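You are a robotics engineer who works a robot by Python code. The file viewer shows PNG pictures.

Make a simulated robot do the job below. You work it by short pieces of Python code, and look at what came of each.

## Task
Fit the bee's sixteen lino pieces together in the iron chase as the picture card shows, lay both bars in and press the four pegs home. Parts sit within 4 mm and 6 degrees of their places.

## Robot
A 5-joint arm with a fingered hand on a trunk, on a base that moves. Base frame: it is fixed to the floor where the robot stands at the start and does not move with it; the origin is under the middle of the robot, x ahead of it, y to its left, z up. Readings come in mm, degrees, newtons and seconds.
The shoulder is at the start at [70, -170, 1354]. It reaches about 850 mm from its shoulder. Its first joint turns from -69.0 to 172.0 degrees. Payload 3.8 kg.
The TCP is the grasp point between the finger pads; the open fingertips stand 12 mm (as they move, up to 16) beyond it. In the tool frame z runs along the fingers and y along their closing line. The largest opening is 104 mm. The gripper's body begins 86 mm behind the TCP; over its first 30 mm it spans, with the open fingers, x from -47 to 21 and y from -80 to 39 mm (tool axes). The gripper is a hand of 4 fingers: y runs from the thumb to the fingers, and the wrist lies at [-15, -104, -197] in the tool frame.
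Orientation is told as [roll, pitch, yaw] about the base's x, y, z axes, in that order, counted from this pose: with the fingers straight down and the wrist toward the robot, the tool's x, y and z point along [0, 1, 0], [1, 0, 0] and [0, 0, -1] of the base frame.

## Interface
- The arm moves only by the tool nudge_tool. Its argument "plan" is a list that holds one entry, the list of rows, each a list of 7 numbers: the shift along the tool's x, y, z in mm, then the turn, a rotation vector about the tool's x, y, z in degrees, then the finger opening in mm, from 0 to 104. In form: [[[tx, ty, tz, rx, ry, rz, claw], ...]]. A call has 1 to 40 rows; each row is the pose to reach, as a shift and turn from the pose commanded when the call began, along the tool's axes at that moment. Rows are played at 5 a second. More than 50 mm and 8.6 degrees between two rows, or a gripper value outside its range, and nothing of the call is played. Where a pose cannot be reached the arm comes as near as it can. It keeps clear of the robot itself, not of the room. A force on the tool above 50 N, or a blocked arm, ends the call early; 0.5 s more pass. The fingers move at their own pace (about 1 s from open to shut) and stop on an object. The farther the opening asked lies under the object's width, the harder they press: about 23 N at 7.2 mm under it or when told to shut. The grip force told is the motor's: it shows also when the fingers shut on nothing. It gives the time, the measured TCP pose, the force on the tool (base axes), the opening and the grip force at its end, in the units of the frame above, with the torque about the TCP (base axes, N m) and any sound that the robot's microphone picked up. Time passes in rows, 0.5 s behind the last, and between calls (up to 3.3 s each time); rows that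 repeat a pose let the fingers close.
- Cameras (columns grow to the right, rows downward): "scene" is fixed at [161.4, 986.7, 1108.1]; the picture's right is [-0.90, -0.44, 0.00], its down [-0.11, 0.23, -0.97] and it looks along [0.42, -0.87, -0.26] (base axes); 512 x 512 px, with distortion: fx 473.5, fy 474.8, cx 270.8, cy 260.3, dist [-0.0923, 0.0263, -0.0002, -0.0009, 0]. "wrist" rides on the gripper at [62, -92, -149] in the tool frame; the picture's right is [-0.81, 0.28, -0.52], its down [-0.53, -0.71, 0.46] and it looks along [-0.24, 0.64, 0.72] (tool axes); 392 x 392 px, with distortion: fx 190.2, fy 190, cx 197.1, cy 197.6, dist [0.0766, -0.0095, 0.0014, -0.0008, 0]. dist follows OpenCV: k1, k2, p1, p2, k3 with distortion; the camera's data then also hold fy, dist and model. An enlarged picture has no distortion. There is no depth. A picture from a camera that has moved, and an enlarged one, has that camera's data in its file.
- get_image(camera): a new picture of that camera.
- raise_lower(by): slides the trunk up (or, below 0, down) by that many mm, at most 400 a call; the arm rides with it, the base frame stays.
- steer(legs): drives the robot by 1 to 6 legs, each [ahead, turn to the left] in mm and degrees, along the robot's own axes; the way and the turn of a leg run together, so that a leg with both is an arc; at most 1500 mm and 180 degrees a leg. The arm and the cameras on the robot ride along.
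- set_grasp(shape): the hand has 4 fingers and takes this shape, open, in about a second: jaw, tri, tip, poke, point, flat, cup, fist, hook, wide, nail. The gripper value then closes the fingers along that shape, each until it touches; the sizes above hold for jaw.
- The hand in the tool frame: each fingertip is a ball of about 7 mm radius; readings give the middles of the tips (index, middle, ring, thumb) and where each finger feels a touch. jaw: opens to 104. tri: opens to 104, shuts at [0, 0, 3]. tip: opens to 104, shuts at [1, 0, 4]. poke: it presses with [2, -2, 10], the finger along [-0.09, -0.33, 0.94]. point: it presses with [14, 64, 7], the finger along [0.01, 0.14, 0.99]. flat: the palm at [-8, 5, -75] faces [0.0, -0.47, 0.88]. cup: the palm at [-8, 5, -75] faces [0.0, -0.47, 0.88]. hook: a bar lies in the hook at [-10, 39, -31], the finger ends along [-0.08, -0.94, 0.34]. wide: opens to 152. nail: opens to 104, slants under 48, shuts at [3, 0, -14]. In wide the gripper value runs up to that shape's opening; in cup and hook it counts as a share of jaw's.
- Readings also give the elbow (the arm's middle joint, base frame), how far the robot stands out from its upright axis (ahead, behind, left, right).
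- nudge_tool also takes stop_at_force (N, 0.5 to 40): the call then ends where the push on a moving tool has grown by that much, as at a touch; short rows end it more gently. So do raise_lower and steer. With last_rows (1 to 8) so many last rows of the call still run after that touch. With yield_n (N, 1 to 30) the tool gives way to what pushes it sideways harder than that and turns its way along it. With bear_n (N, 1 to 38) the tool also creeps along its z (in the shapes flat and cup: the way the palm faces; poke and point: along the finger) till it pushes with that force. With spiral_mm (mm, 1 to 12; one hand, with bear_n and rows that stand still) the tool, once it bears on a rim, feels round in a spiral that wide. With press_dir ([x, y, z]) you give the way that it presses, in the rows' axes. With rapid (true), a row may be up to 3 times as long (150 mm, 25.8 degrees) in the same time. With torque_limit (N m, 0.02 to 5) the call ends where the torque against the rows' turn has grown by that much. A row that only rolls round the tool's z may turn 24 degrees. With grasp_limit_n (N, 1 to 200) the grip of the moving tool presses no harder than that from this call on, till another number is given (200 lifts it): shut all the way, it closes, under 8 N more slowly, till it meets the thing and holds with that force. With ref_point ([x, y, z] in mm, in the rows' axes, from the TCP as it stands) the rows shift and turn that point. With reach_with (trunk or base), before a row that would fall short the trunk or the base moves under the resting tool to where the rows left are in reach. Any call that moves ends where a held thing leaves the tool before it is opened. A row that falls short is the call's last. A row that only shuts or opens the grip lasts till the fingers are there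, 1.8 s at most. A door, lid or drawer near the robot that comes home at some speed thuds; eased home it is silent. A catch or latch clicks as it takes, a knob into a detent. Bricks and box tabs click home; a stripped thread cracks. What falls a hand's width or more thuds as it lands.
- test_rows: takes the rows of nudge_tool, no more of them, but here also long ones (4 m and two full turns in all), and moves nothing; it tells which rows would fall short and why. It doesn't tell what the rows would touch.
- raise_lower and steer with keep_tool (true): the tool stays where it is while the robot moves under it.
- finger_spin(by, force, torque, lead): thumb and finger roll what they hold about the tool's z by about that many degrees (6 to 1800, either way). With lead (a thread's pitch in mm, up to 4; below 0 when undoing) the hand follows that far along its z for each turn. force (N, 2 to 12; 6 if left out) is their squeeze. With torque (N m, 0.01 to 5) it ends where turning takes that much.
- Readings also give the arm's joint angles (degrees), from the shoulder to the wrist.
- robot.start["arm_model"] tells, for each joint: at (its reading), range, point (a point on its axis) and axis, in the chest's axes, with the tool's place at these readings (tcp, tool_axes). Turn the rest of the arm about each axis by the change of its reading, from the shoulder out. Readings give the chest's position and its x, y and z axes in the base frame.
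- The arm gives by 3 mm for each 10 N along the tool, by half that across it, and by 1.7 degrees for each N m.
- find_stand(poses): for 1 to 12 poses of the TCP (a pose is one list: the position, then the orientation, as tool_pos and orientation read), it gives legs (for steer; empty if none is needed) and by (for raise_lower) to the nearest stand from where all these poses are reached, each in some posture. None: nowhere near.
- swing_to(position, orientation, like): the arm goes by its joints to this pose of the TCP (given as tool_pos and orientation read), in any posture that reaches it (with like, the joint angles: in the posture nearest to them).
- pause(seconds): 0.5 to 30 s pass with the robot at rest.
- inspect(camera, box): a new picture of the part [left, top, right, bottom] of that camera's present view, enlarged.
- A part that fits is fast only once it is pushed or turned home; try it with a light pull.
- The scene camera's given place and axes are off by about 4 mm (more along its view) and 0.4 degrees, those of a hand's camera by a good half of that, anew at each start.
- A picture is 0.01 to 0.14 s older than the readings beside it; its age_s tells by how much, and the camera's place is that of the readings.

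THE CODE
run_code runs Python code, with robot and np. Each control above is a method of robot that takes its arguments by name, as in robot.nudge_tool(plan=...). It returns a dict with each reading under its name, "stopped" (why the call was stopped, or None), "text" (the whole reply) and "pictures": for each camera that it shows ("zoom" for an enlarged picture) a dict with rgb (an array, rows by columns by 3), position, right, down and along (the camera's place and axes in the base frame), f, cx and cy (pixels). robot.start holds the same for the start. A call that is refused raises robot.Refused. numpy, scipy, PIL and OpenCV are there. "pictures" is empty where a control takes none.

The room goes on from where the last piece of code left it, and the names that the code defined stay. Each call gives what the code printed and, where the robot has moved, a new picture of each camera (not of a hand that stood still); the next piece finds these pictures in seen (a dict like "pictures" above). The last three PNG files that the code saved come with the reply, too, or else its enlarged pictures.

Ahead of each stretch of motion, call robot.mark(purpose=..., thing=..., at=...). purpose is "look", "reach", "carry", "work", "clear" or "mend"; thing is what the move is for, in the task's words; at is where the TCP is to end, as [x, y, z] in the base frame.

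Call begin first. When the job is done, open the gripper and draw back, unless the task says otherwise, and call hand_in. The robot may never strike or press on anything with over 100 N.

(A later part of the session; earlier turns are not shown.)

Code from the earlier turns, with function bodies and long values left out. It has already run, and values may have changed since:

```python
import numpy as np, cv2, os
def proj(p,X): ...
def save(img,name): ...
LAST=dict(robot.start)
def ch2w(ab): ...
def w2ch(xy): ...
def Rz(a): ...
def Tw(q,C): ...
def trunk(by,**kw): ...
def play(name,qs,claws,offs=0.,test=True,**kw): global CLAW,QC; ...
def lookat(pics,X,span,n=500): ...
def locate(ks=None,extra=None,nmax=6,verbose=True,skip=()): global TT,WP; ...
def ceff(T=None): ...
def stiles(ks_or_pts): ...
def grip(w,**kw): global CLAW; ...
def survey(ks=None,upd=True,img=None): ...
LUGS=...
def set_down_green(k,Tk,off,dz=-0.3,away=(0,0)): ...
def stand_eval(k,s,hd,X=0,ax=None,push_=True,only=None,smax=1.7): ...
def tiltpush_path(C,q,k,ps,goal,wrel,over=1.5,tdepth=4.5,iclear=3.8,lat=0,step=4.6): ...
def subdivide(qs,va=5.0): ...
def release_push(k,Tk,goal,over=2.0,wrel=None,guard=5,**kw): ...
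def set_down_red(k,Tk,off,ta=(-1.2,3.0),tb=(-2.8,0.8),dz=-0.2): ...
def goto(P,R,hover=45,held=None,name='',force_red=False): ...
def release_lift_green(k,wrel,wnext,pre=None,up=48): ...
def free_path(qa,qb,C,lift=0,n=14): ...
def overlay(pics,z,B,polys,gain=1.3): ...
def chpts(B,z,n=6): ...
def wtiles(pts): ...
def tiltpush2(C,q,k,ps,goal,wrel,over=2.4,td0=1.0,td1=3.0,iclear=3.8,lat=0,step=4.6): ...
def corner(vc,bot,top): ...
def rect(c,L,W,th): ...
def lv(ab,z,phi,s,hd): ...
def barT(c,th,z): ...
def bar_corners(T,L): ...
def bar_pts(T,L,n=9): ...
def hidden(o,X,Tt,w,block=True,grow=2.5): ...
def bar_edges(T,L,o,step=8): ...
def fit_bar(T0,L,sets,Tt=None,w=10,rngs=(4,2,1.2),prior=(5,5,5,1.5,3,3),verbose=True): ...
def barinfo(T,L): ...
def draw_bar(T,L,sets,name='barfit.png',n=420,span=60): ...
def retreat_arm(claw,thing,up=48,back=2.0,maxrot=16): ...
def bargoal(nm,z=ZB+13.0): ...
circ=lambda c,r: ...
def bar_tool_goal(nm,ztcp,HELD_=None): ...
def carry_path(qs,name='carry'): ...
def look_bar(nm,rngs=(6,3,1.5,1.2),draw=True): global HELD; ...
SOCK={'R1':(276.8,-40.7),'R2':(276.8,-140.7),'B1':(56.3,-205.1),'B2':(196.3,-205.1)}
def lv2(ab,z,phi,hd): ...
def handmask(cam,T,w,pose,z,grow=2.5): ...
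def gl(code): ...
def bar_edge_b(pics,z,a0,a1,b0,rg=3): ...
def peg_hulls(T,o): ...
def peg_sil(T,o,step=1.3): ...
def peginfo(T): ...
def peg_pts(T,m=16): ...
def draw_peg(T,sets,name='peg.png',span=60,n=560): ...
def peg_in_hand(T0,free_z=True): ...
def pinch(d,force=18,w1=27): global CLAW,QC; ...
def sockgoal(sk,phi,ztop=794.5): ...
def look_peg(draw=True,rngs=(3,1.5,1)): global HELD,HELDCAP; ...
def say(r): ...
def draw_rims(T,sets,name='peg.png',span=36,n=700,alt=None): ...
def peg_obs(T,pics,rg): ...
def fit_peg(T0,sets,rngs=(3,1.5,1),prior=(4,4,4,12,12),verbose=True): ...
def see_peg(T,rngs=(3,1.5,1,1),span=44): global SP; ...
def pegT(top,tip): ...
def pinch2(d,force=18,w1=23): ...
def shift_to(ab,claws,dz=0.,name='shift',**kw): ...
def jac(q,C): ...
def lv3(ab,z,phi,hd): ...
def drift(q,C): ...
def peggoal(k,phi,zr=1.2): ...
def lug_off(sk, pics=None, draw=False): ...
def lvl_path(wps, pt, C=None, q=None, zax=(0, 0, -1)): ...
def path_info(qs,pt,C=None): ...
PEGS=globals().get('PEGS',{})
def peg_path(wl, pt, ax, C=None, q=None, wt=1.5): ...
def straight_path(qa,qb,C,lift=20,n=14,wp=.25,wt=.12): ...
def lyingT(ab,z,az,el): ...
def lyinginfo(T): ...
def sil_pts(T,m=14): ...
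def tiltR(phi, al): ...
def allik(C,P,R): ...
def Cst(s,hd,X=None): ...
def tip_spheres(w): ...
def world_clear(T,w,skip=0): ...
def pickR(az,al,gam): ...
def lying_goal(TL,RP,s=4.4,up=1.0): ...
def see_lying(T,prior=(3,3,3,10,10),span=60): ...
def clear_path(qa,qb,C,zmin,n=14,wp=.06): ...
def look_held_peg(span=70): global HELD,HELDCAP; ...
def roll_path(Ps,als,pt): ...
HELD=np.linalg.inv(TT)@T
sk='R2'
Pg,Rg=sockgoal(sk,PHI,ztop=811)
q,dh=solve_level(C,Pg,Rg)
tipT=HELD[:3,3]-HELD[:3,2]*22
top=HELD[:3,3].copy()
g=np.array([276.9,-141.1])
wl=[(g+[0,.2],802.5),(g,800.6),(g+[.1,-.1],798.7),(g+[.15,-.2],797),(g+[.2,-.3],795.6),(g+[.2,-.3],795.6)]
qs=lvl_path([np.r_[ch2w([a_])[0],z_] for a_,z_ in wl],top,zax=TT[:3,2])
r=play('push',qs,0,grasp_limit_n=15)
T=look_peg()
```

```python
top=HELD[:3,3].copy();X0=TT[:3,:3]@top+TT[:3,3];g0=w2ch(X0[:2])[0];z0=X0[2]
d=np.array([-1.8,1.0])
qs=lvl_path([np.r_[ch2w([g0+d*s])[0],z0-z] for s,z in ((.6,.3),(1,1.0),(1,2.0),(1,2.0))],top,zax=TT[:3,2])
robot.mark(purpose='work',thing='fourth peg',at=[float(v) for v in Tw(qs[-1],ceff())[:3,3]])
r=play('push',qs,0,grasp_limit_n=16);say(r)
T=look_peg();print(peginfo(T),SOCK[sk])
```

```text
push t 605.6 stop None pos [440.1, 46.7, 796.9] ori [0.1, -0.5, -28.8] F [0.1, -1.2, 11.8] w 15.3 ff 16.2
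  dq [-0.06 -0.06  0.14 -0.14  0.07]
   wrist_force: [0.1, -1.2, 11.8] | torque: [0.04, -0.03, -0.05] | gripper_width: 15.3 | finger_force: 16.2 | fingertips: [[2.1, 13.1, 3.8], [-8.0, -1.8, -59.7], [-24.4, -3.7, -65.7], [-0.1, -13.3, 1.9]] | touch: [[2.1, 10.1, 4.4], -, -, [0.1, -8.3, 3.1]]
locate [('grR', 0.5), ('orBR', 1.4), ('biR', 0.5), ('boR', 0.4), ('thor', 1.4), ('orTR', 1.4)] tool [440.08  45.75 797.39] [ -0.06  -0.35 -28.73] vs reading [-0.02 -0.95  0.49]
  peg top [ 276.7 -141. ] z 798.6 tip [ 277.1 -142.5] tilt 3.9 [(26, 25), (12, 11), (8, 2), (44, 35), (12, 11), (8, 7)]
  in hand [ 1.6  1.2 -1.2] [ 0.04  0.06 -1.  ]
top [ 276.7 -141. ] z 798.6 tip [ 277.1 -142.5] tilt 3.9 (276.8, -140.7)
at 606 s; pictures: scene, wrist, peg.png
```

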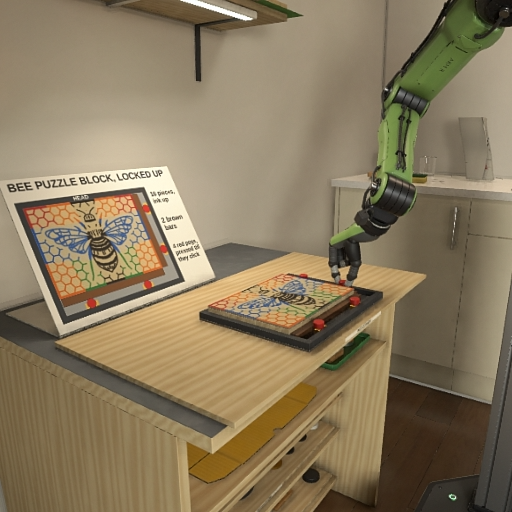

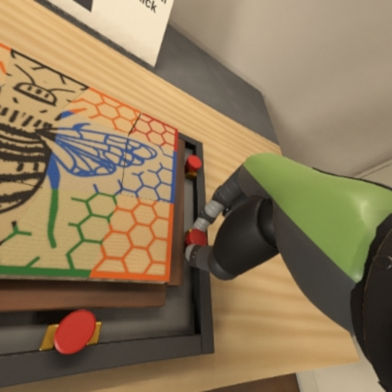

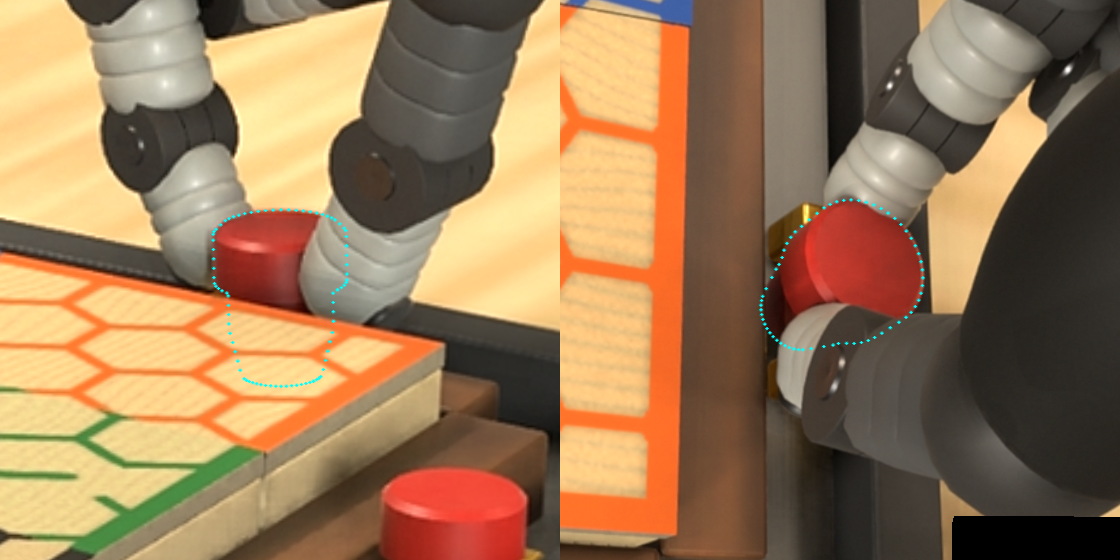

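```python
Tp_=T;PP=np.array([0.8,-0.6,0.])
X0=TT[:3,:3]@PP+TT[:3,3];g0=w2ch(X0[:2])[0];z0=X0[2];gp=w2ch(T[:2,3])[0];d=gp-g0+[0,-.3];print(g0,gp)
wl=[(g0,z0+2.5),(g0+d*.3,z0+4),(g0+d*.6,z0+6),(g0+d,z0+13),(g0+d,z0+18.5),(g0+d,z0+19.3),(g0+d,z0+19.3),(g0+d,z0+19.3)]
qs=lvl_path([np.r_[ch2w([a_])[0],z_] for a_,z_ in wl],PP,zax=TT[:3,2]);print(qs[-1])
robot.mark(purpose='work',thing='fourth peg',at=[float(v) for v in Tw(qs[-1],ceff())[:3,3]])
r=play('rise',qs,[30,30,30,30,30,14,3,3],grasp_limit_n=10);say(r)
T=see_peg(Tp_)
```

```text
[ 276.8  -142.94] [ 276.67 -141.04]
[-60.38  47.44 117.86 -80.26 142.99]
rise t 608.4 stop None pos [443.0, 47.2, 813.8] ori [0.0, -0.3, -24.6] F [-0.3, -0.3, -0.2] w 2.5 ff 0.1
  dq [ 0.58 -0.34 -0.66  0.26 -0.49]
   wrist_force: [-0.3, -0.3, -0.2] | mean force: [0.01, 0.15, 0.23] | torque: [0.02, -0.02, -0.02] | gripper_width: 2.5 | finger_force: 0.1 | fingertips: [[0.8, 8.5, 3.8], [-8.7, -3.8, -46.8], [-24.5, -6.9, -55.4], [0.3, -9.2, 2.9]]
locate [('grR', 0.6), ('orBR', 1.4), ('abd', 0.3), ('biR', 0.4), ('boR', 0.3), ('thor', 0.4)] tool [443.73  47.38 813.51] [ -0.02  -0.31 -24.72] vs reading [ 0.73  0.18 -0.29]
  peg top [ 276.6 -141. ] z 798.5 tip [ 276.9 -141.9] tilt 2.5 [(42, 37), (23, 14), (7, 6), (32, 23), (11, 11), (11, 11)]
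  in tool [-1.39 -1.44 14.98] TCP [ 275.59 -139.3 ] 813.5
at 608 s; pictures: scene, wrist, peg.png
```

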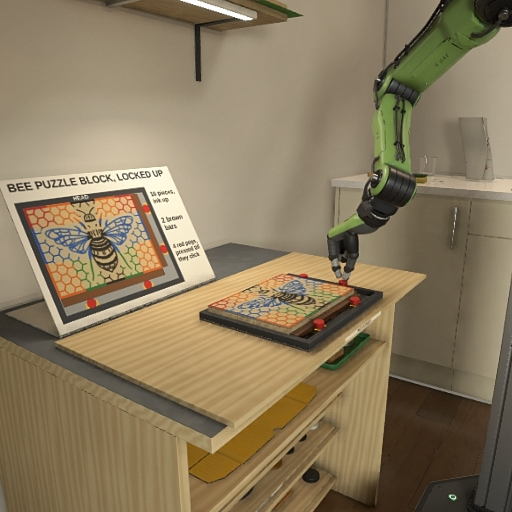

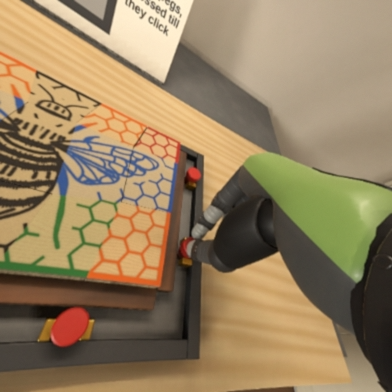

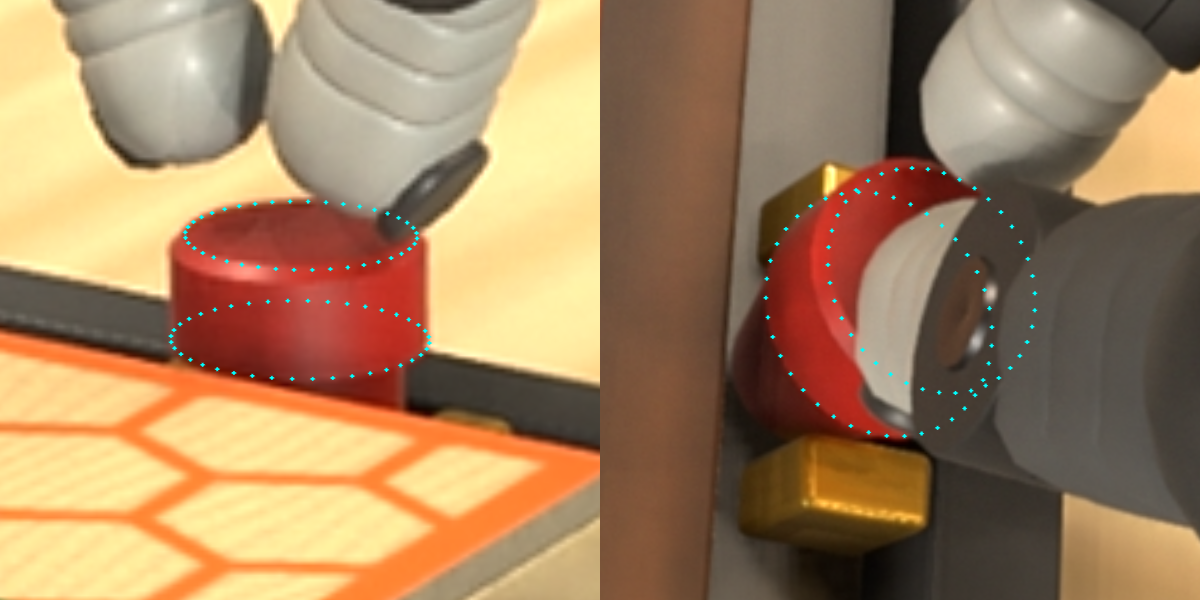

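```python
Tp_=T;PP=np.array([0.9,-0.3,0.])
X0=TT[:3,:3]@PP+TT[:3,3];g0=w2ch(X0[:2])[0];z0=X0[2];gp=w2ch(T[:2,3])[0];d=(gp-g0)*.7;print(gp-g0)
wl=[(g0+d*.7,z0-1.2),(g0+d,z0-3.2),(g0+d,z0-5.6),(g0+d,z0-8),(g0+d,z0-10.3),(g0+d,z0-12.4),(g0+d,z0-12.4)]
qs=lvl_path([np.r_[ch2w([a_])[0],z_] for a_,z_ in wl],PP,zax=TT[:3,2])
robot.mark(purpose='work',thing='fourth peg',at=[float(v) for v in Tw(qs[-1],ceff())[:3,3]])
r=play('press',qs,3);say(r)
T0=Tp_.copy();T0[2,3]-=3.5 if 'snap' in r['text'] else 0
T=see_peg(T0)
```

```text
[ 1.92 -1.66]
press t 610.2 stop None pos [441.7, 46.3, 803.8] ori [0.1, -0.5, -27.5] F [-0.4, 0.3, 10.4] w 6.1 ff 5.8
  dq [-0.25  0.24  0.58 -0.51  0.34]
  !! heard: snap
   wrist_force: [-0.4, 0.3, 10.4] | torque: [-0.01, 0.01, 0.01] | gripper_width: 6.1 | finger_force: 5.8 | fingertips: [[1.7, 9.0, 2.4], [-8.7, -3.8, -46.8], [-24.5, -6.9, -55.4], [0.3, -9.2, 2.9]] | touch: [[1.4, 7.5, 9.2], -, -, [-0.1, -9.3, 9.1]] | heard: snap
locate [('grR', 0.6), ('orBR', 1.4), ('biR', 0.4), ('boR', 0.5), ('thor', 0.3), ('orTR', 1.4)] tool [441.03  46.06 804.07] [  0.01  -0.42 -27.56] vs reading [-0.67 -0.24  0.27]
  peg top [ 277.1 -141.7] z 794.5 tip [ 276.9 -142.5] tilt 2.0 [(21, 10), (13, 13), (0, 0), (17, 14), (11, 11), (7, 5)]
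  in tool [ 0.16 -0.08  9.58] TCP [ 277.3  -141.76] 804.1
at 610 s; pictures: scene, wrist, peg.png
```

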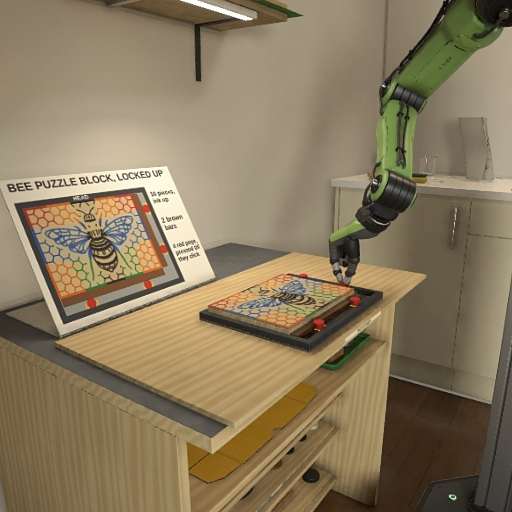

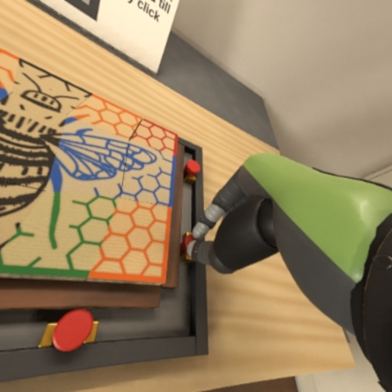

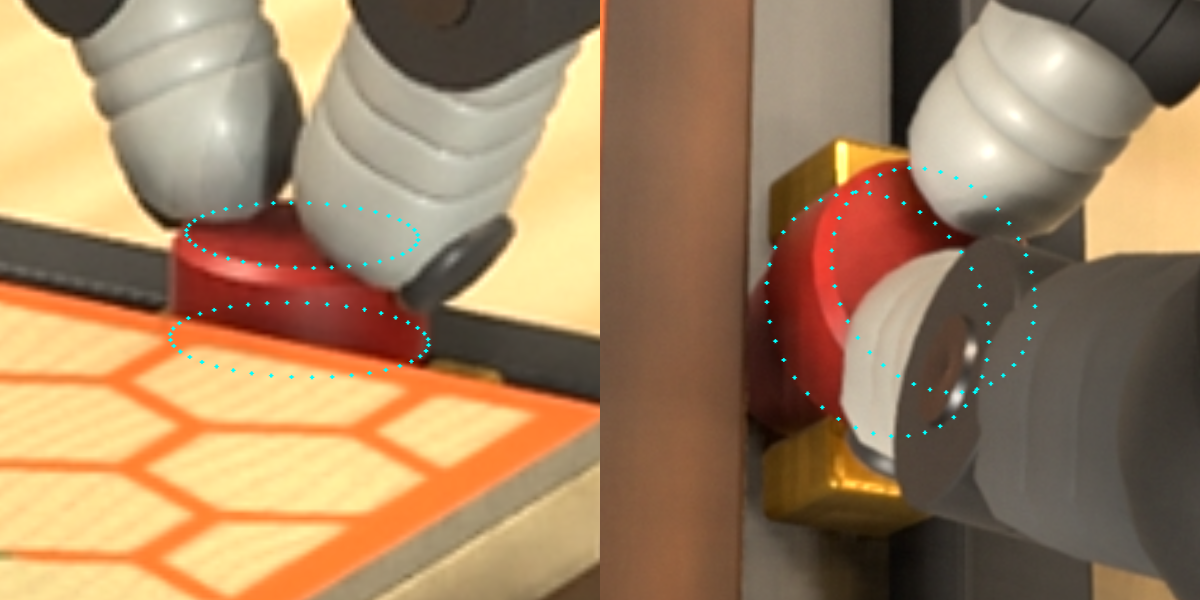

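```python
Tp_=T;PP=np.array([0.8,-0.4,0.])
X0=TT[:3,:3]@PP+TT[:3,3];g0=w2ch(X0[:2])[0];z0=X0[2];gp=w2ch(T[:2,3])[0];d=gp-g0;print(d)
wl=[(g0,z0+4.5),(g0+d*.5,z0+7),(g0+d,z0+7),(g0+d,z0+2),(g0+d,z0-2.2),(g0+d,z0-3.6)]
qs=lvl_path([np.r_[ch2w([a_])[0],z_] for a_,z_ in wl],PP,zax=TT[:3,2])
robot.mark(purpose='reach',thing='fourth peg',at=[float(v) for v in Tw(qs[-1],ceff())[:3,3]])
r=play('round',qs,[3,28,28,28,28,28]);say(r)
T=see_peg(Tp_)
```

```text
[0.73 0.16]
round t 611.6 stop None pos [442.6, 45.8, 798.2] ori [-0.1, -0.4, -28.3] F [0.6, -0.5, 1.3] w 26.5 ff 0.1
  dq [ 0.25 -0.18 -0.49  0.43 -0.3 ]
   wrist_force: [0.6, -0.5, 1.3] | torque: [0.02, 0.04, 0.03] | gripper_width: 26.5 | finger_force: 0.1 | fingertips: [[-0.3, 21.6, 4.0], [-8.7, -3.8, -46.8], [-24.5, -6.9, -55.4], [-0.3, -22.1, 2.2]] | touch: [-, -, -, [3.5, -25.4, 12.4]]
locate [('grR', 0.7), ('orBR', 1.4), ('biR', 0.5), ('boR', 0.5), ('thor', 1.2), ('orTR', 1.5)] tool [442.17  45.35 798.09] [ -0.09  -0.31 -28.12] vs reading [-0.43 -0.45 -0.11]
  peg top [ 277.2 -141.1] z 794.5 tip [ 277.5 -141.8] tilt 2.0 [(28, 27), (19, 17), (0, 0), (50, 36), (16, 15), (8, 5)]
  in tool [ 0.39 -0.74  3.56] TCP [ 277.83 -140.53] 798.1
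at 612 s; pictures: scene, wrist, peg.png
```

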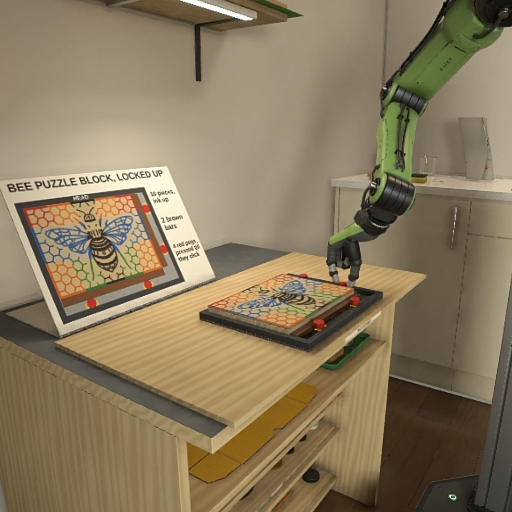

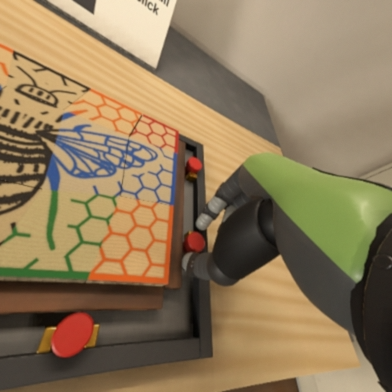

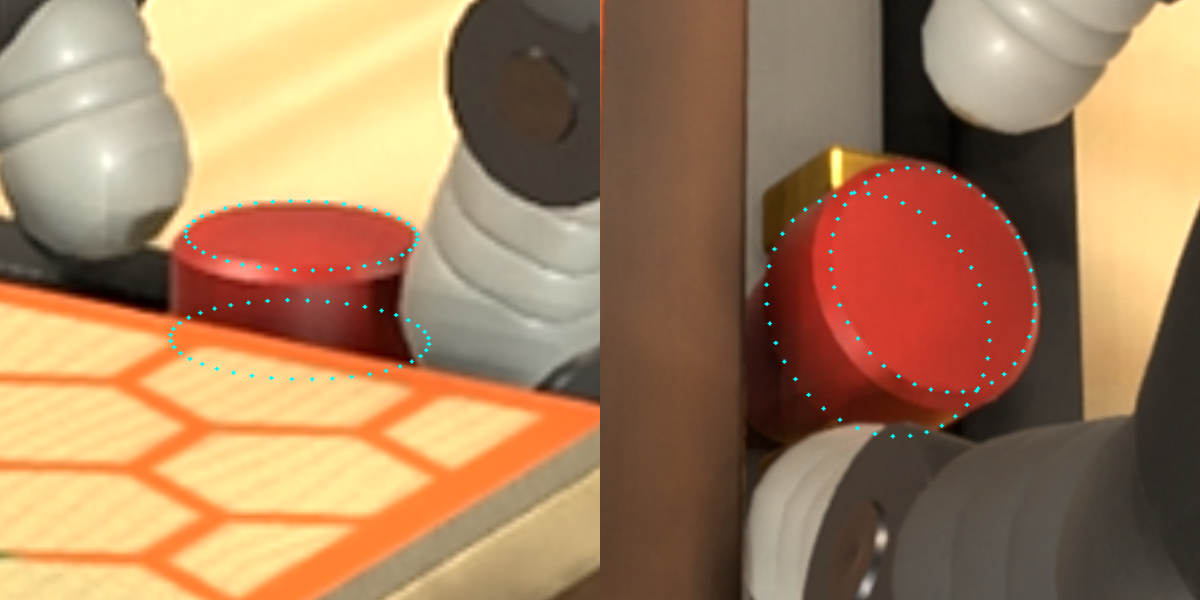

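```python
Tp_=T
X0=TT[:3,:3]@PP+TT[:3,3];g0=w2ch(X0[:2])[0];z0=X0[2]
wl=[(g0+[.2,-.2],z0+.8),(g0+[.2,-.2],z0+.8),(g0+[.3,-.3],z0-1.0),(g0+[.3,-.3],z0+0),(g0+[.3,-.3],z0+1.0)]
q5=lvl_path([np.r_[ch2w([a_])[0],z_] for a_,z_ in wl],PP,zax=TT[:3,2]);qs=q5[[0,0,2,2,2,3,4,4,4]]
robot.mark(purpose='work',thing='fourth peg',at=[float(v) for v in Tw(qs[-1],ceff())[:3,3]])
r=play('pull',qs,[28,20,20,0,0,0,0,0,0],grasp_limit_n=12);say(r)
T=see_peg(Tp_)
```

```text
pull t 614.1 stop None pos [440.9, 45.1, 799.1] ori [0.0, -0.4, -28.1] F [-0.3, 0.9, 2.5] w 16.2 ff 5.0
  dq [ 0.02  0.05  0.15 -0.14  0.06]
   wrist_force: [-0.3, 0.9, 2.5] | mean force: [-1.76, 0.75, 2.31] | torque: [0.04, -0.02, -0.02] | gripper_width: 16.2 | finger_force: 5.0 | fingertips: [[0.5, 12.5, 2.5], [-8.0, -2.1, -55.9], [-25.8, -5.1, -63.6], [0.6, -14.0, 3.4]] | touch: [[0.3, 9.4, 6.0], -, -, [0.1, -8.5, 5.0]]
locate [('grR', 0.6), ('orBR', 1.3), ('biR', 0.5), ('boR', 0.4), ('thor', 1.2), ('orTR', 1.5)] tool [441.4   45.57 799.44] [ -0.02  -0.31 -28.13] vs reading [0.5  0.47 0.34]
  peg top [ 277.2 -140.2] z 794.7 tip [ 277.1 -142.8] tilt 6.8 [(19, 14), (12, 11), (0, 0), (28, 23), (11, 11), (3, 1)]
  in tool [0.92 0.86 4.77] TCP [ 277.73 -141.32] 799.4
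at 614 s; pictures: scene, wrist, peg.png
```

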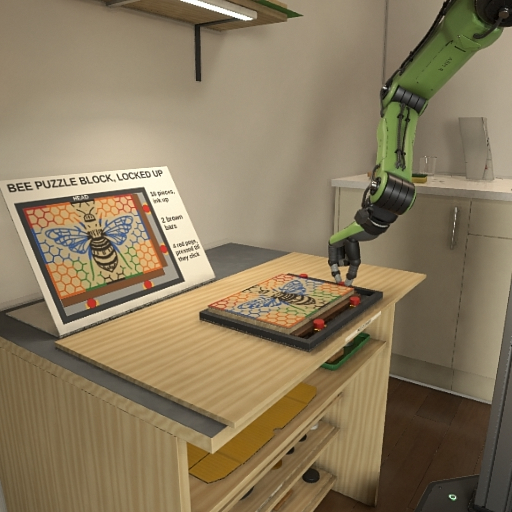

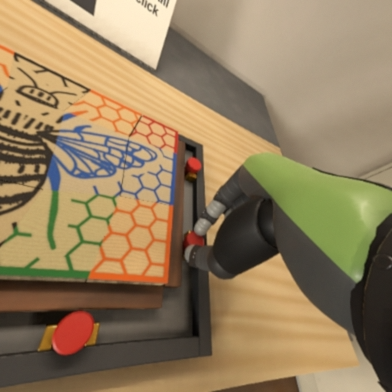

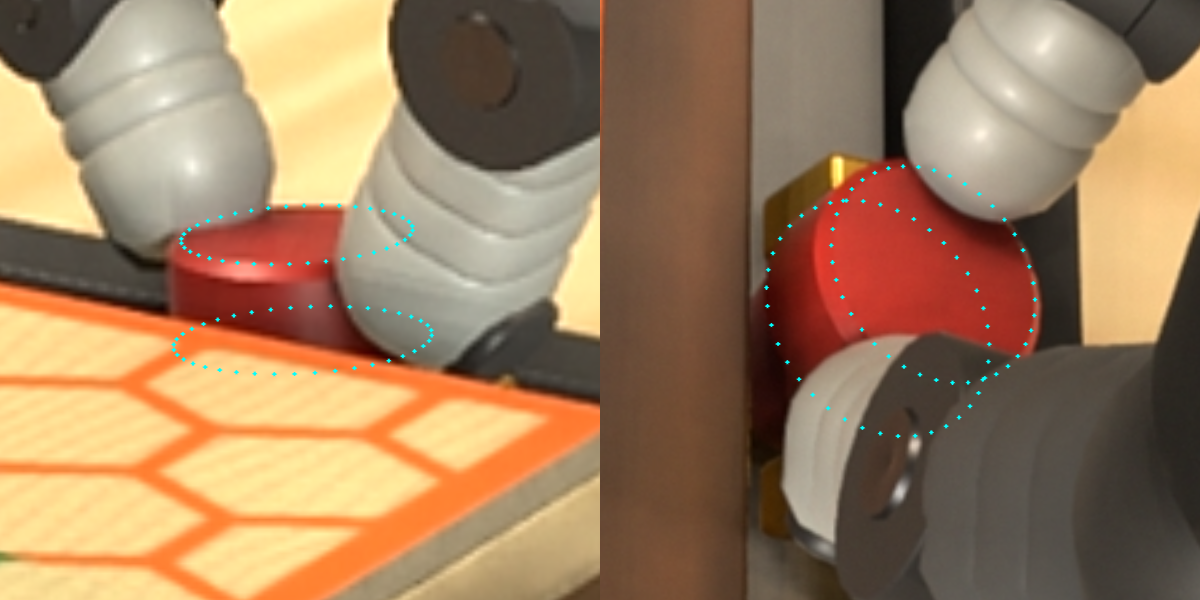

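```python
robot.mark(purpose='mend',thing='fourth peg',at=[float(v) for v in TT[:3,3]])
r=grip(25);say(r)
T=see_peg(Tp_)
```

```text
grip t 615.4 stop None pos [441.9, 45.9, 797.6] ori [0.0, -0.2, -28.1] F [-0.7, 0.3, -0.2] w 22.7 ff 0.0
  tips [1.2, 17.3, 3.5] [0.6, -20.0, 3.1] touch None
   wrist_force: [-0.7, 0.3, -0.2] | mean force: [-0.18, 0.49, 1.2] | torque: [-0.01, 0.03, 0.04] | gripper_width: 22.7 | finger_force: 0.0 | fingertips: [[1.2, 17.3, 3.5], [-8.1, -3.9, -50.3], [-24.7, -6.4, -57.0], [0.6, -20.0, 3.1]]
locate [('grR', 0.6), ('orBR', 1.4), ('biR', 0.4), ('boR', 0.5), ('thor', 1.3), ('orTR', 1.5)] tool [442.17  45.2  798.54] [ -0.04  -0.24 -28.14] vs reading [ 0.27 -0.7   0.94]
  peg top [ 277.3 -141. ] z 794.6 tip [ 277.4 -141.9] tilt 2.3 [(24, 24), (14, 14), (0, 0), (42, 35), (13, 13), (5, 4)]
  in tool [ 0.45 -0.73  3.91] TCP [ 277.98 -140.51] 798.5
at 615 s; pictures: scene, wrist, peg.png
```

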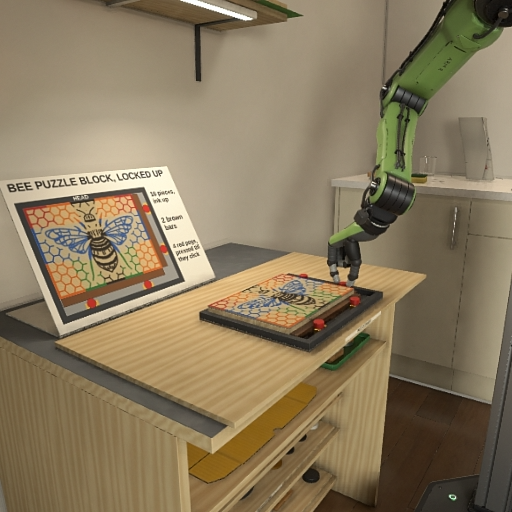

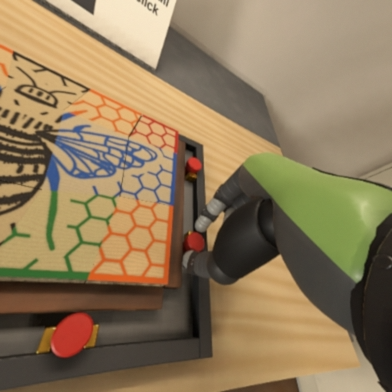

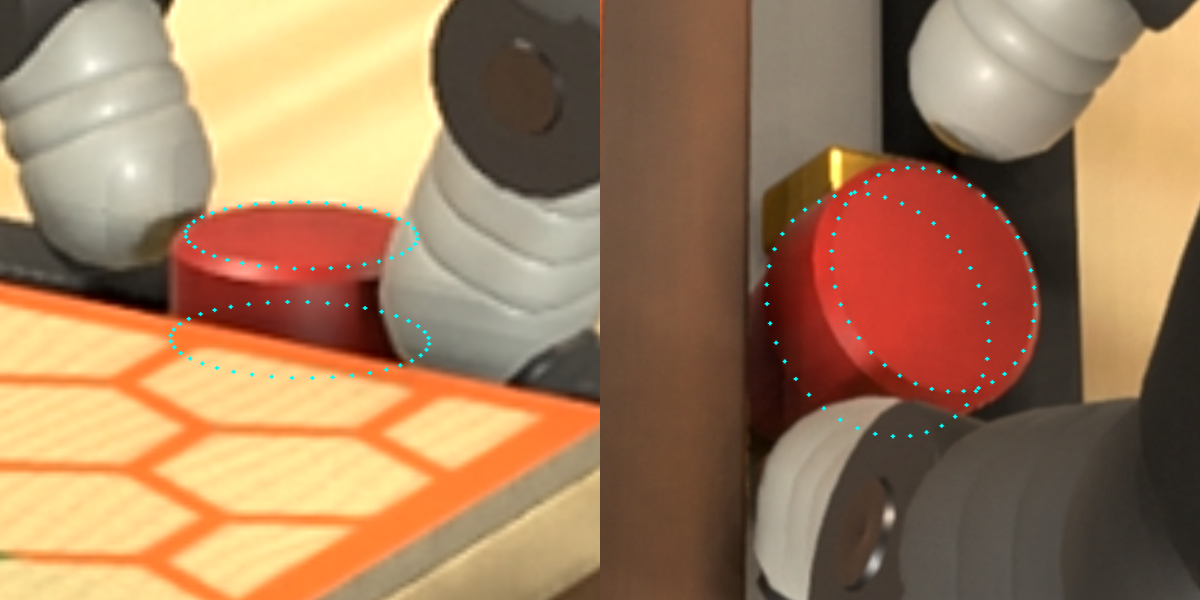

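```python
Tp_=T;PP=np.array([0.9,-0.7,0.])
X0=TT[:3,:3]@PP+TT[:3,3];g0=w2ch(X0[:2])[0];z0=X0[2];gp=w2ch(T[:2,3])[0];print(gp-g0)
wl=[(gp,z0-.2),(gp,z0-2.3)]
q5=lvl_path([np.r_[ch2w([a_])[0],z_] for a_,z_ in wl],PP,zax=TT[:3,2]);qs=q5[[0,1,1,1,1]]
robot.mark(purpose='reach',thing='fourth peg',at=[float(v) for v in Tw(qs[-1],ceff())[:3,3]])
r=play('pinch',qs,[21,21,21,0,0],grasp_limit_n=12);say(r)
T=see_peg(Tp_)
```

```text
[ 0.42 -0.17]
pinch t 617.2 stop None pos [442.4, 44.3, 796.0] ori [0.0, -0.4, -28.7] F [-1.1, 0.0, 0.4] w 17.2 ff 12.0
  dq [ 0.05 -0.1  -0.3   0.23 -0.08]
   wrist_force: [-1.1, 0.0, 0.4] | mean force: [-1.58, 0.02, -0.07] | torque: [-0.02, -0.03, -0.04] | gripper_width: 17.2 | finger_force: 12.0 | fingertips: [[1.5, 12.6, 3.0], [-8.1, -3.5, -54.9], [-25.1, -7.8, -62.6], [1.0, -15.7, 2.6]] | touch: [[1.3, 8.0, 3.0], -, -, [1.0, -10.4, 3.1]]
locate [('grR', 0.7), ('orBR', 1.5), ('biR', 0.5), ('boR', 0.5), ('thor', 0.4), ('orTR', 1.4)] tool [442.06  44.33 796.06] [ -0.04  -0.29 -28.69] vs reading [-0.34  0.03  0.06]
  peg top [ 277.2 -140.9] z 794.7 tip [ 277.2 -142.8] tilt 5.0 [(21, 18), (11, 11), (0, 0), (32, 24), (11, 11), (2, 0)]
  in tool [ 1.39 -0.92  1.37] TCP [ 278.86 -140.49] 796.1
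at 617 s; pictures: scene, wrist, peg.png
```

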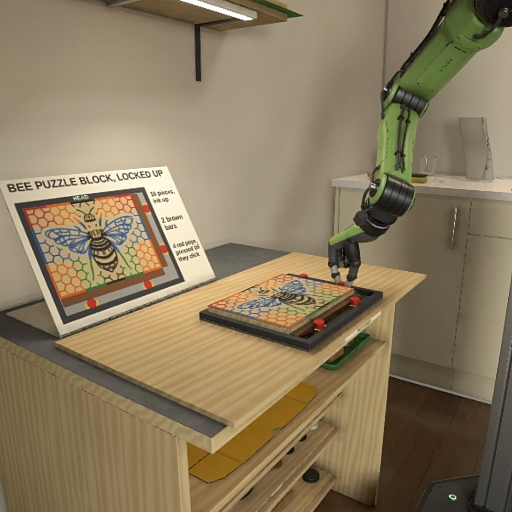

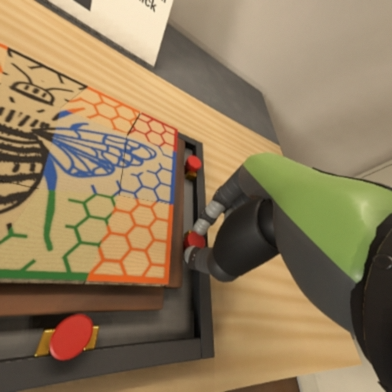

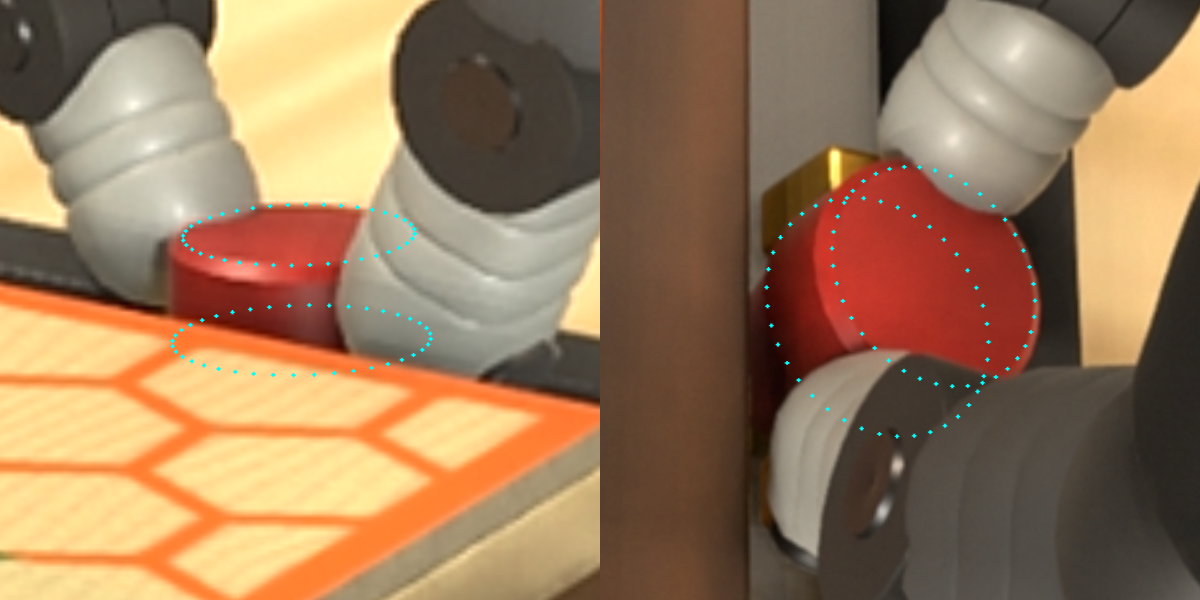

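```python
Tp_=T
X0=TT[:3,:3]@PP+TT[:3,3];g0=w2ch(X0[:2])[0];z0=X0[2]
wl=[(g0+[0,-.5],z0+1.1),(g0+[0,-.9],z0+2.2)]
q5=lvl_path([np.r_[ch2w([a_])[0],z_] for a_,z_ in wl],PP,zax=TT[:3,2]);qs=q5[[0,1,1,1]]
robot.mark(purpose='work',thing='fourth peg',at=[float(v) for v in Tw(qs[-1],ceff())[:3,3]])
r=play('pull',qs,0,grasp_limit_n=12);say(r)
T=see_peg(Tp_)
```

```text
pull t 618.1 stop None pos [442.7, 44.8, 796.3] ori [0.0, -0.4, -28.6] F [-0.5, 0.0, -3.8] w 17.0 ff 12.5
  dq [ 0.06 -0.08 -0.37  0.13  0.  ]
   wrist_force: [-0.5, 0.0, -3.8] | mean force: [-0.84, 0.63, -3.45] | torque: [-0.02, -0.03, -0.04] | gripper_width: 17.0 | finger_force: 12.5 | fingertips: [[1.5, 12.6, 3.0], [-8.0, -2.5, -58.0], [-24.9, -5.4, -65.6], [1.0, -15.7, 2.6]] | touch: [[2.2, 8.1, 3.7], -, -, [1.1, -10.3, 3.0]]
locate [('grR', 0.9), ('orBR', 1.4), ('biR', 0.6), ('boR', 0.6), ('thor', 0.4), ('orTR', 1.3)] tool [442.04  44.05 796.84] [ -0.02  -0.33 -28.63] vs reading [-0.66 -0.75  0.54]
  peg top [ 277.2 -140.7] z 794.7 tip [ 277.1 -142.7] tilt 5.2 [(19, 13), (12, 11), (0, 0), (31, 23), (11, 11), (4, 2)]
  in tool [ 1.79 -0.89  2.13] TCP [ 279.13 -140.46] 796.8
at 618 s; pictures: scene, wrist, peg.png
```

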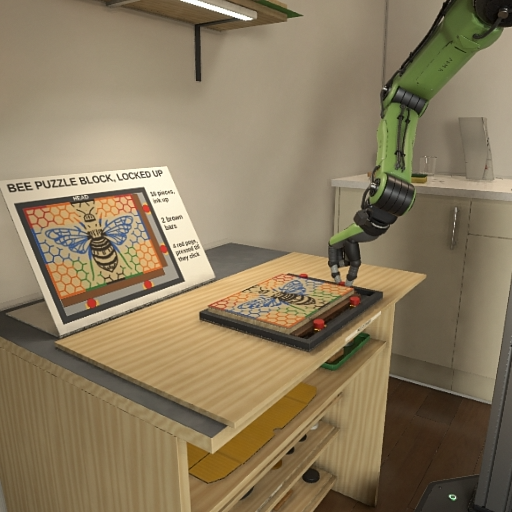

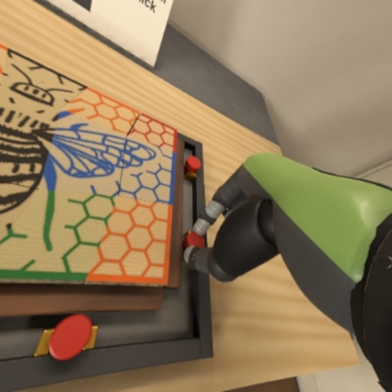

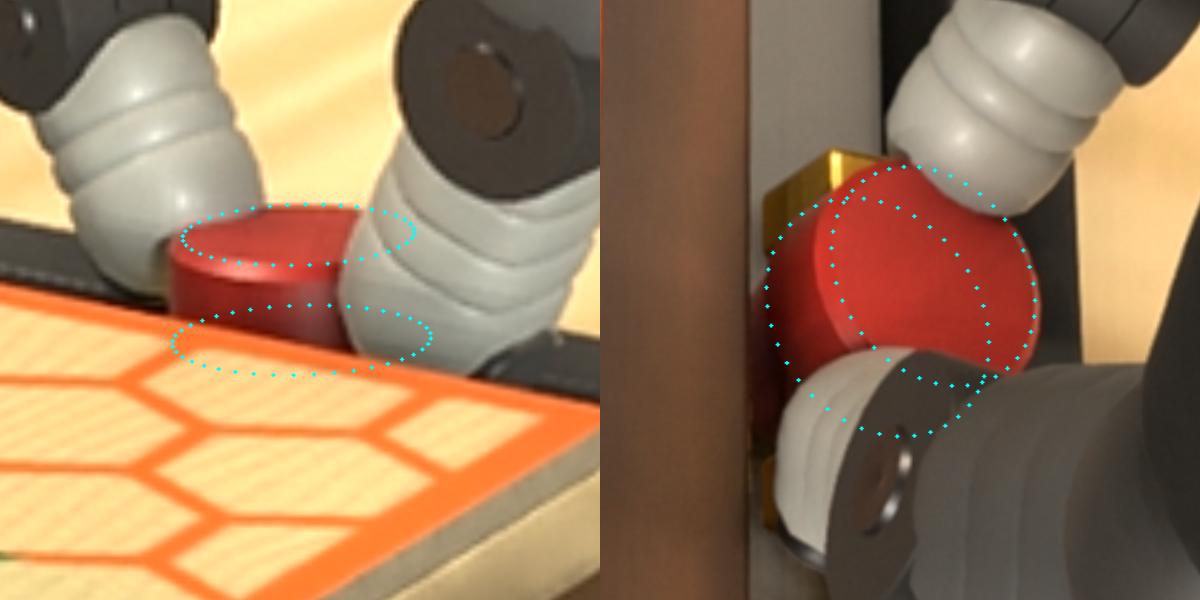

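```python
robot.mark(purpose='clear',thing='fourth peg',at=[float(v) for v in TT[:3,3]+[0,0,130]])
r=grip(24.5);say(r)
T=see_peg(Tp_);PEGS['R2']=T
```

```text
grip t 619.4 stop None pos [441.7, 44.0, 797.9] ori [0.0, -0.4, -28.6] F [0.6, 1.5, -0.3] w 26.1 ff 0.1
  tips [-0.2, 19.6, 4.0] [0.0, -20.2, 2.7] touch None
   wrist_force: [0.6, 1.5, -0.3] | mean force: [0.14, 0.14, -1.37] | torque: [-0.02, 0.03, -0.03] | gripper_width: 26.1 | finger_force: 0.1 | fingertips: [[-0.2, 19.6, 4.0], [-7.9, -3.5, -52.2], [-24.8, -7.0, -56.8], [0.0, -20.2, 2.7]]
locate [('grR', 0.8), ('orBR', 1.5), ('biR', 0.5), ('boR', 0.5), ('thor', 0.4), ('orTR', 1.4)] tool [441.33  43.87 797.9 ] [  0.01  -0.28 -28.6 ] vs reading [-0.37 -0.13 -0.  ]
  peg top [ 277.3 -141.3] z 794.7 tip [ 277.3 -141.9] tilt 1.6 [(27, 25), (16, 15), (0, 0), (46, 39), (13, 13), (7, 4)]
  in tool [ 1.94 -0.85  3.22] TCP [ 279.42 -141.13] 797.9
at 619 s; pictures: scene, wrist, peg.png
```

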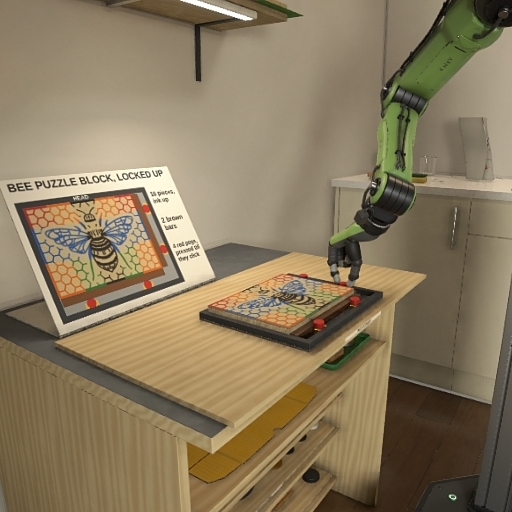

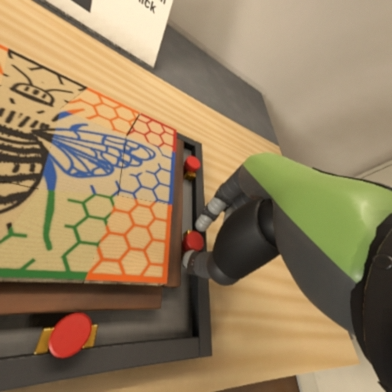

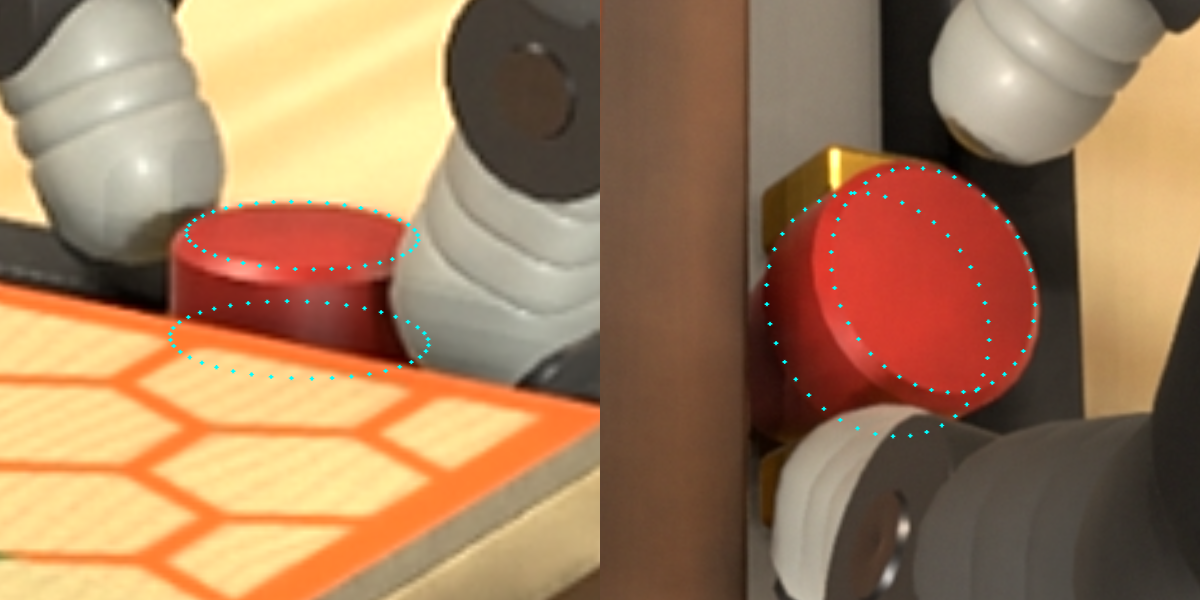

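```python
Tb=see_peg(PEGS['B2'])
trunk(120);say(LAST)
```

```text
locate [('grR', 0.8), ('orBR', 1.5), ('biR', 0.5), ('boR', 0.5), ('thor', 0.4), ('orTR', 1.4)] tool [441.33  43.88 797.89] [  0.01  -0.28 -28.6 ] vs reading [-0.37 -0.12 -0.01]
  peg top [ 196.1 -206.3] z 795.7 tip [ 196.5 -206.2] tilt 1.1 [(50, 46), (23, 23), (20, 18), (48, 46), (3, 0), (2, 0)]
  in tool [ 56.19 -89.57   1.71] TCP [ 279.42 -141.13] 797.9
trunk 120.0 t 621.3 stop None pos [442.5, 44.6, 916.6] ori [-0.1, -0.2, -28.5] F [-0.3, 0.0, 0.1] w 26.7 ff 0.1
   wrist_force: [-0.3, 0.0, 0.1] | torque: [0.01, -0.03, 0.02] | gripper_width: 26.7 | finger_force: 0.1 | fingertips: [[-0.2, 19.6, 4.0], [-8.7, -3.4, -47.8], [-25.2, -6.8, -55.1], [0.0, -20.2, 2.7]]
at 621 s; pictures: scene, wrist, peg.png
```

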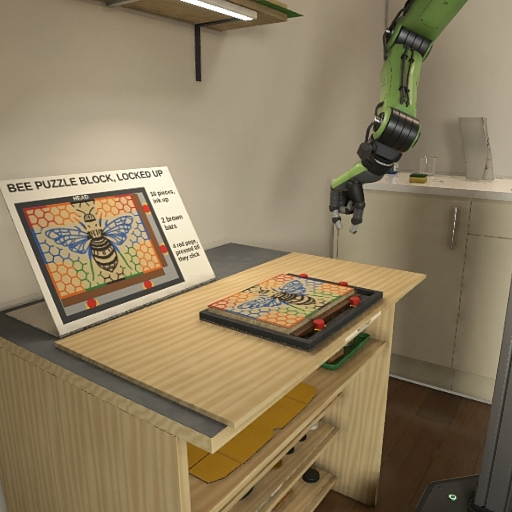

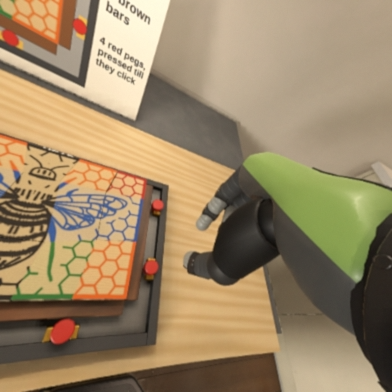

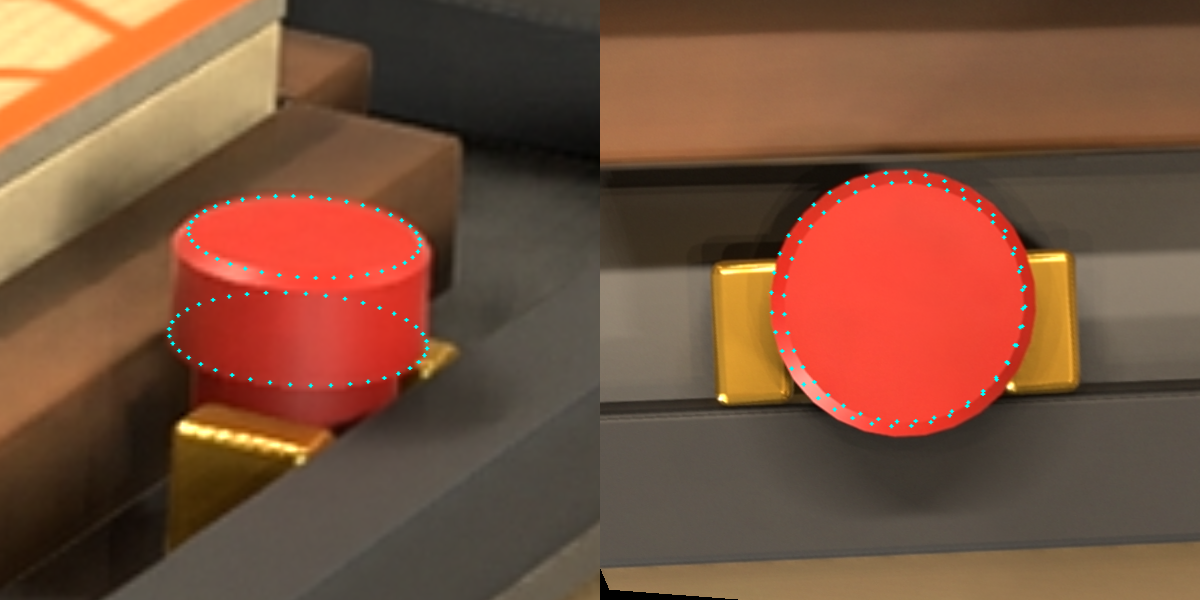

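```python
survey(img='final.png')
locate()
out={}
for sk_,T0 in (('B1',pegT([54.5,-204.4,794.9],[55.5,-205])),('B2',PEGS['B2']),('R1',PEGS['R1']),('R2',PEGS['R2'])):
    sp=stiles(peg_pts(T0));sets=[sp]
    try:
        if sk_!='B1': sets.append(wtiles(peg_pts(T0)))
    except Exception as e: print(e)
    print(sk_,SOCK[sk_]);out[sk_]=(fit_peg(T0,sets,rngs=(2,1.2,1),prior=(3,3,3,14,14)),sp)
row=[]
for sk_ in ('B1','B2'):
    T,sp=out[sk_];c=np.r_[ch2w([SOCK[sk_]])[0],789];vc=lookat(sp,c,44,650);im=np.clip(vc['rgb']*1.35,0,255).astype(np.uint8).copy()
    for L_ in LUGS[:4]:
        uv=proj(vc,np.c_[ch2w(L_),np.full(4,784.3)])
        if np.abs(uv).max()<3000: cv2.polylines(im,[np.round(uv*16).astype(np.int32)],True,(0,255,255),1,cv2.LINE_AA,4)
    th=np.linspace(0,2*np.pi,40,endpoint=False)
    for u_ in proj(vc,np.c_[8.5*np.cos(th),8.5*np.sin(th),0*th]@T[:3,:3].T+T[:3,3]): cv2.circle(im,tuple(int(v) for v in np.round(u_*16)),20,(0,255,255),-1,cv2.LINE_AA,4)
    row.append(im)
save(np.concatenate(row,1),'pegs.png')
```

```text
survey redL(-0.7,0.2,-0.2|0.99) boL(-0.7,0.3,-0.1|0.99) orTL(-1.2,0.1,-0.2|0.99) biL(-1.1,0.2,-0.1|0.99) head(-1.7,-0.1,-0.1|0.99) orTR(-2.0,-0.4,-0.2|0.98) thor(-1.2,0.2,-0.3|1.00) abd(-1.5,0.4,-0.3|1.00) redR(-1.1,-0.5,0.0|0.98) biR(-1.8,-0.1,-0.2|0.97) boR(-1.8,-0.1,-0.1|0.97) orBL(-0.7,0.3,-0.3|0.99) grL(-1.1,0.1,-0.3|0.99) tail(-1.5,-0.1,-0.2|1.00) grR(-1.9,-0.0,-0.3|0.97) orBR(-2.5,-0.4,-0.2|0.99)
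locate [('grR', 0.5), ('orBR', 0.6), ('abd', 0.2), ('biR', 0.3), ('boR', 0.3), ('thor', 0.2)] tool [441.59  44.23 917.23] [ -0.    -0.29 -28.54] vs reading [-0.91 -0.37  0.63]
B1 (56.3, -205.1)
  peg top [  53.9 -204.5] z 795.1 tip [  56.2 -204.2] tilt 5.9 [(46, 46), (22, 22), (10, 9)]
B2 (196.3, -205.1)
  peg top [ 195.8 -206.3] z 795.8 tip [ 196.4 -206.3] tilt 1.4 [(50, 48), (20, 20), (19, 19), (48, 43), (4, 4), (0, 0)]
R1 (276.8, -40.7)
  peg top [276.6 -41.7] z 794.6 tip [277.1 -41.8] tilt 1.3 [(39, 34), (21, 21), (0, 0), (40, 40), (11, 11), (4, 4)]
R2 (276.8, -140.7)
  peg top [ 276.9 -141.4] z 794.8 tip [ 276.9 -142.2] tilt 2.1 [(37, 35), (19, 19), (1, 1), (50, 49), (12, 12), (6, 1)]
at 621 s; pictures: final.png, pegs.png
```

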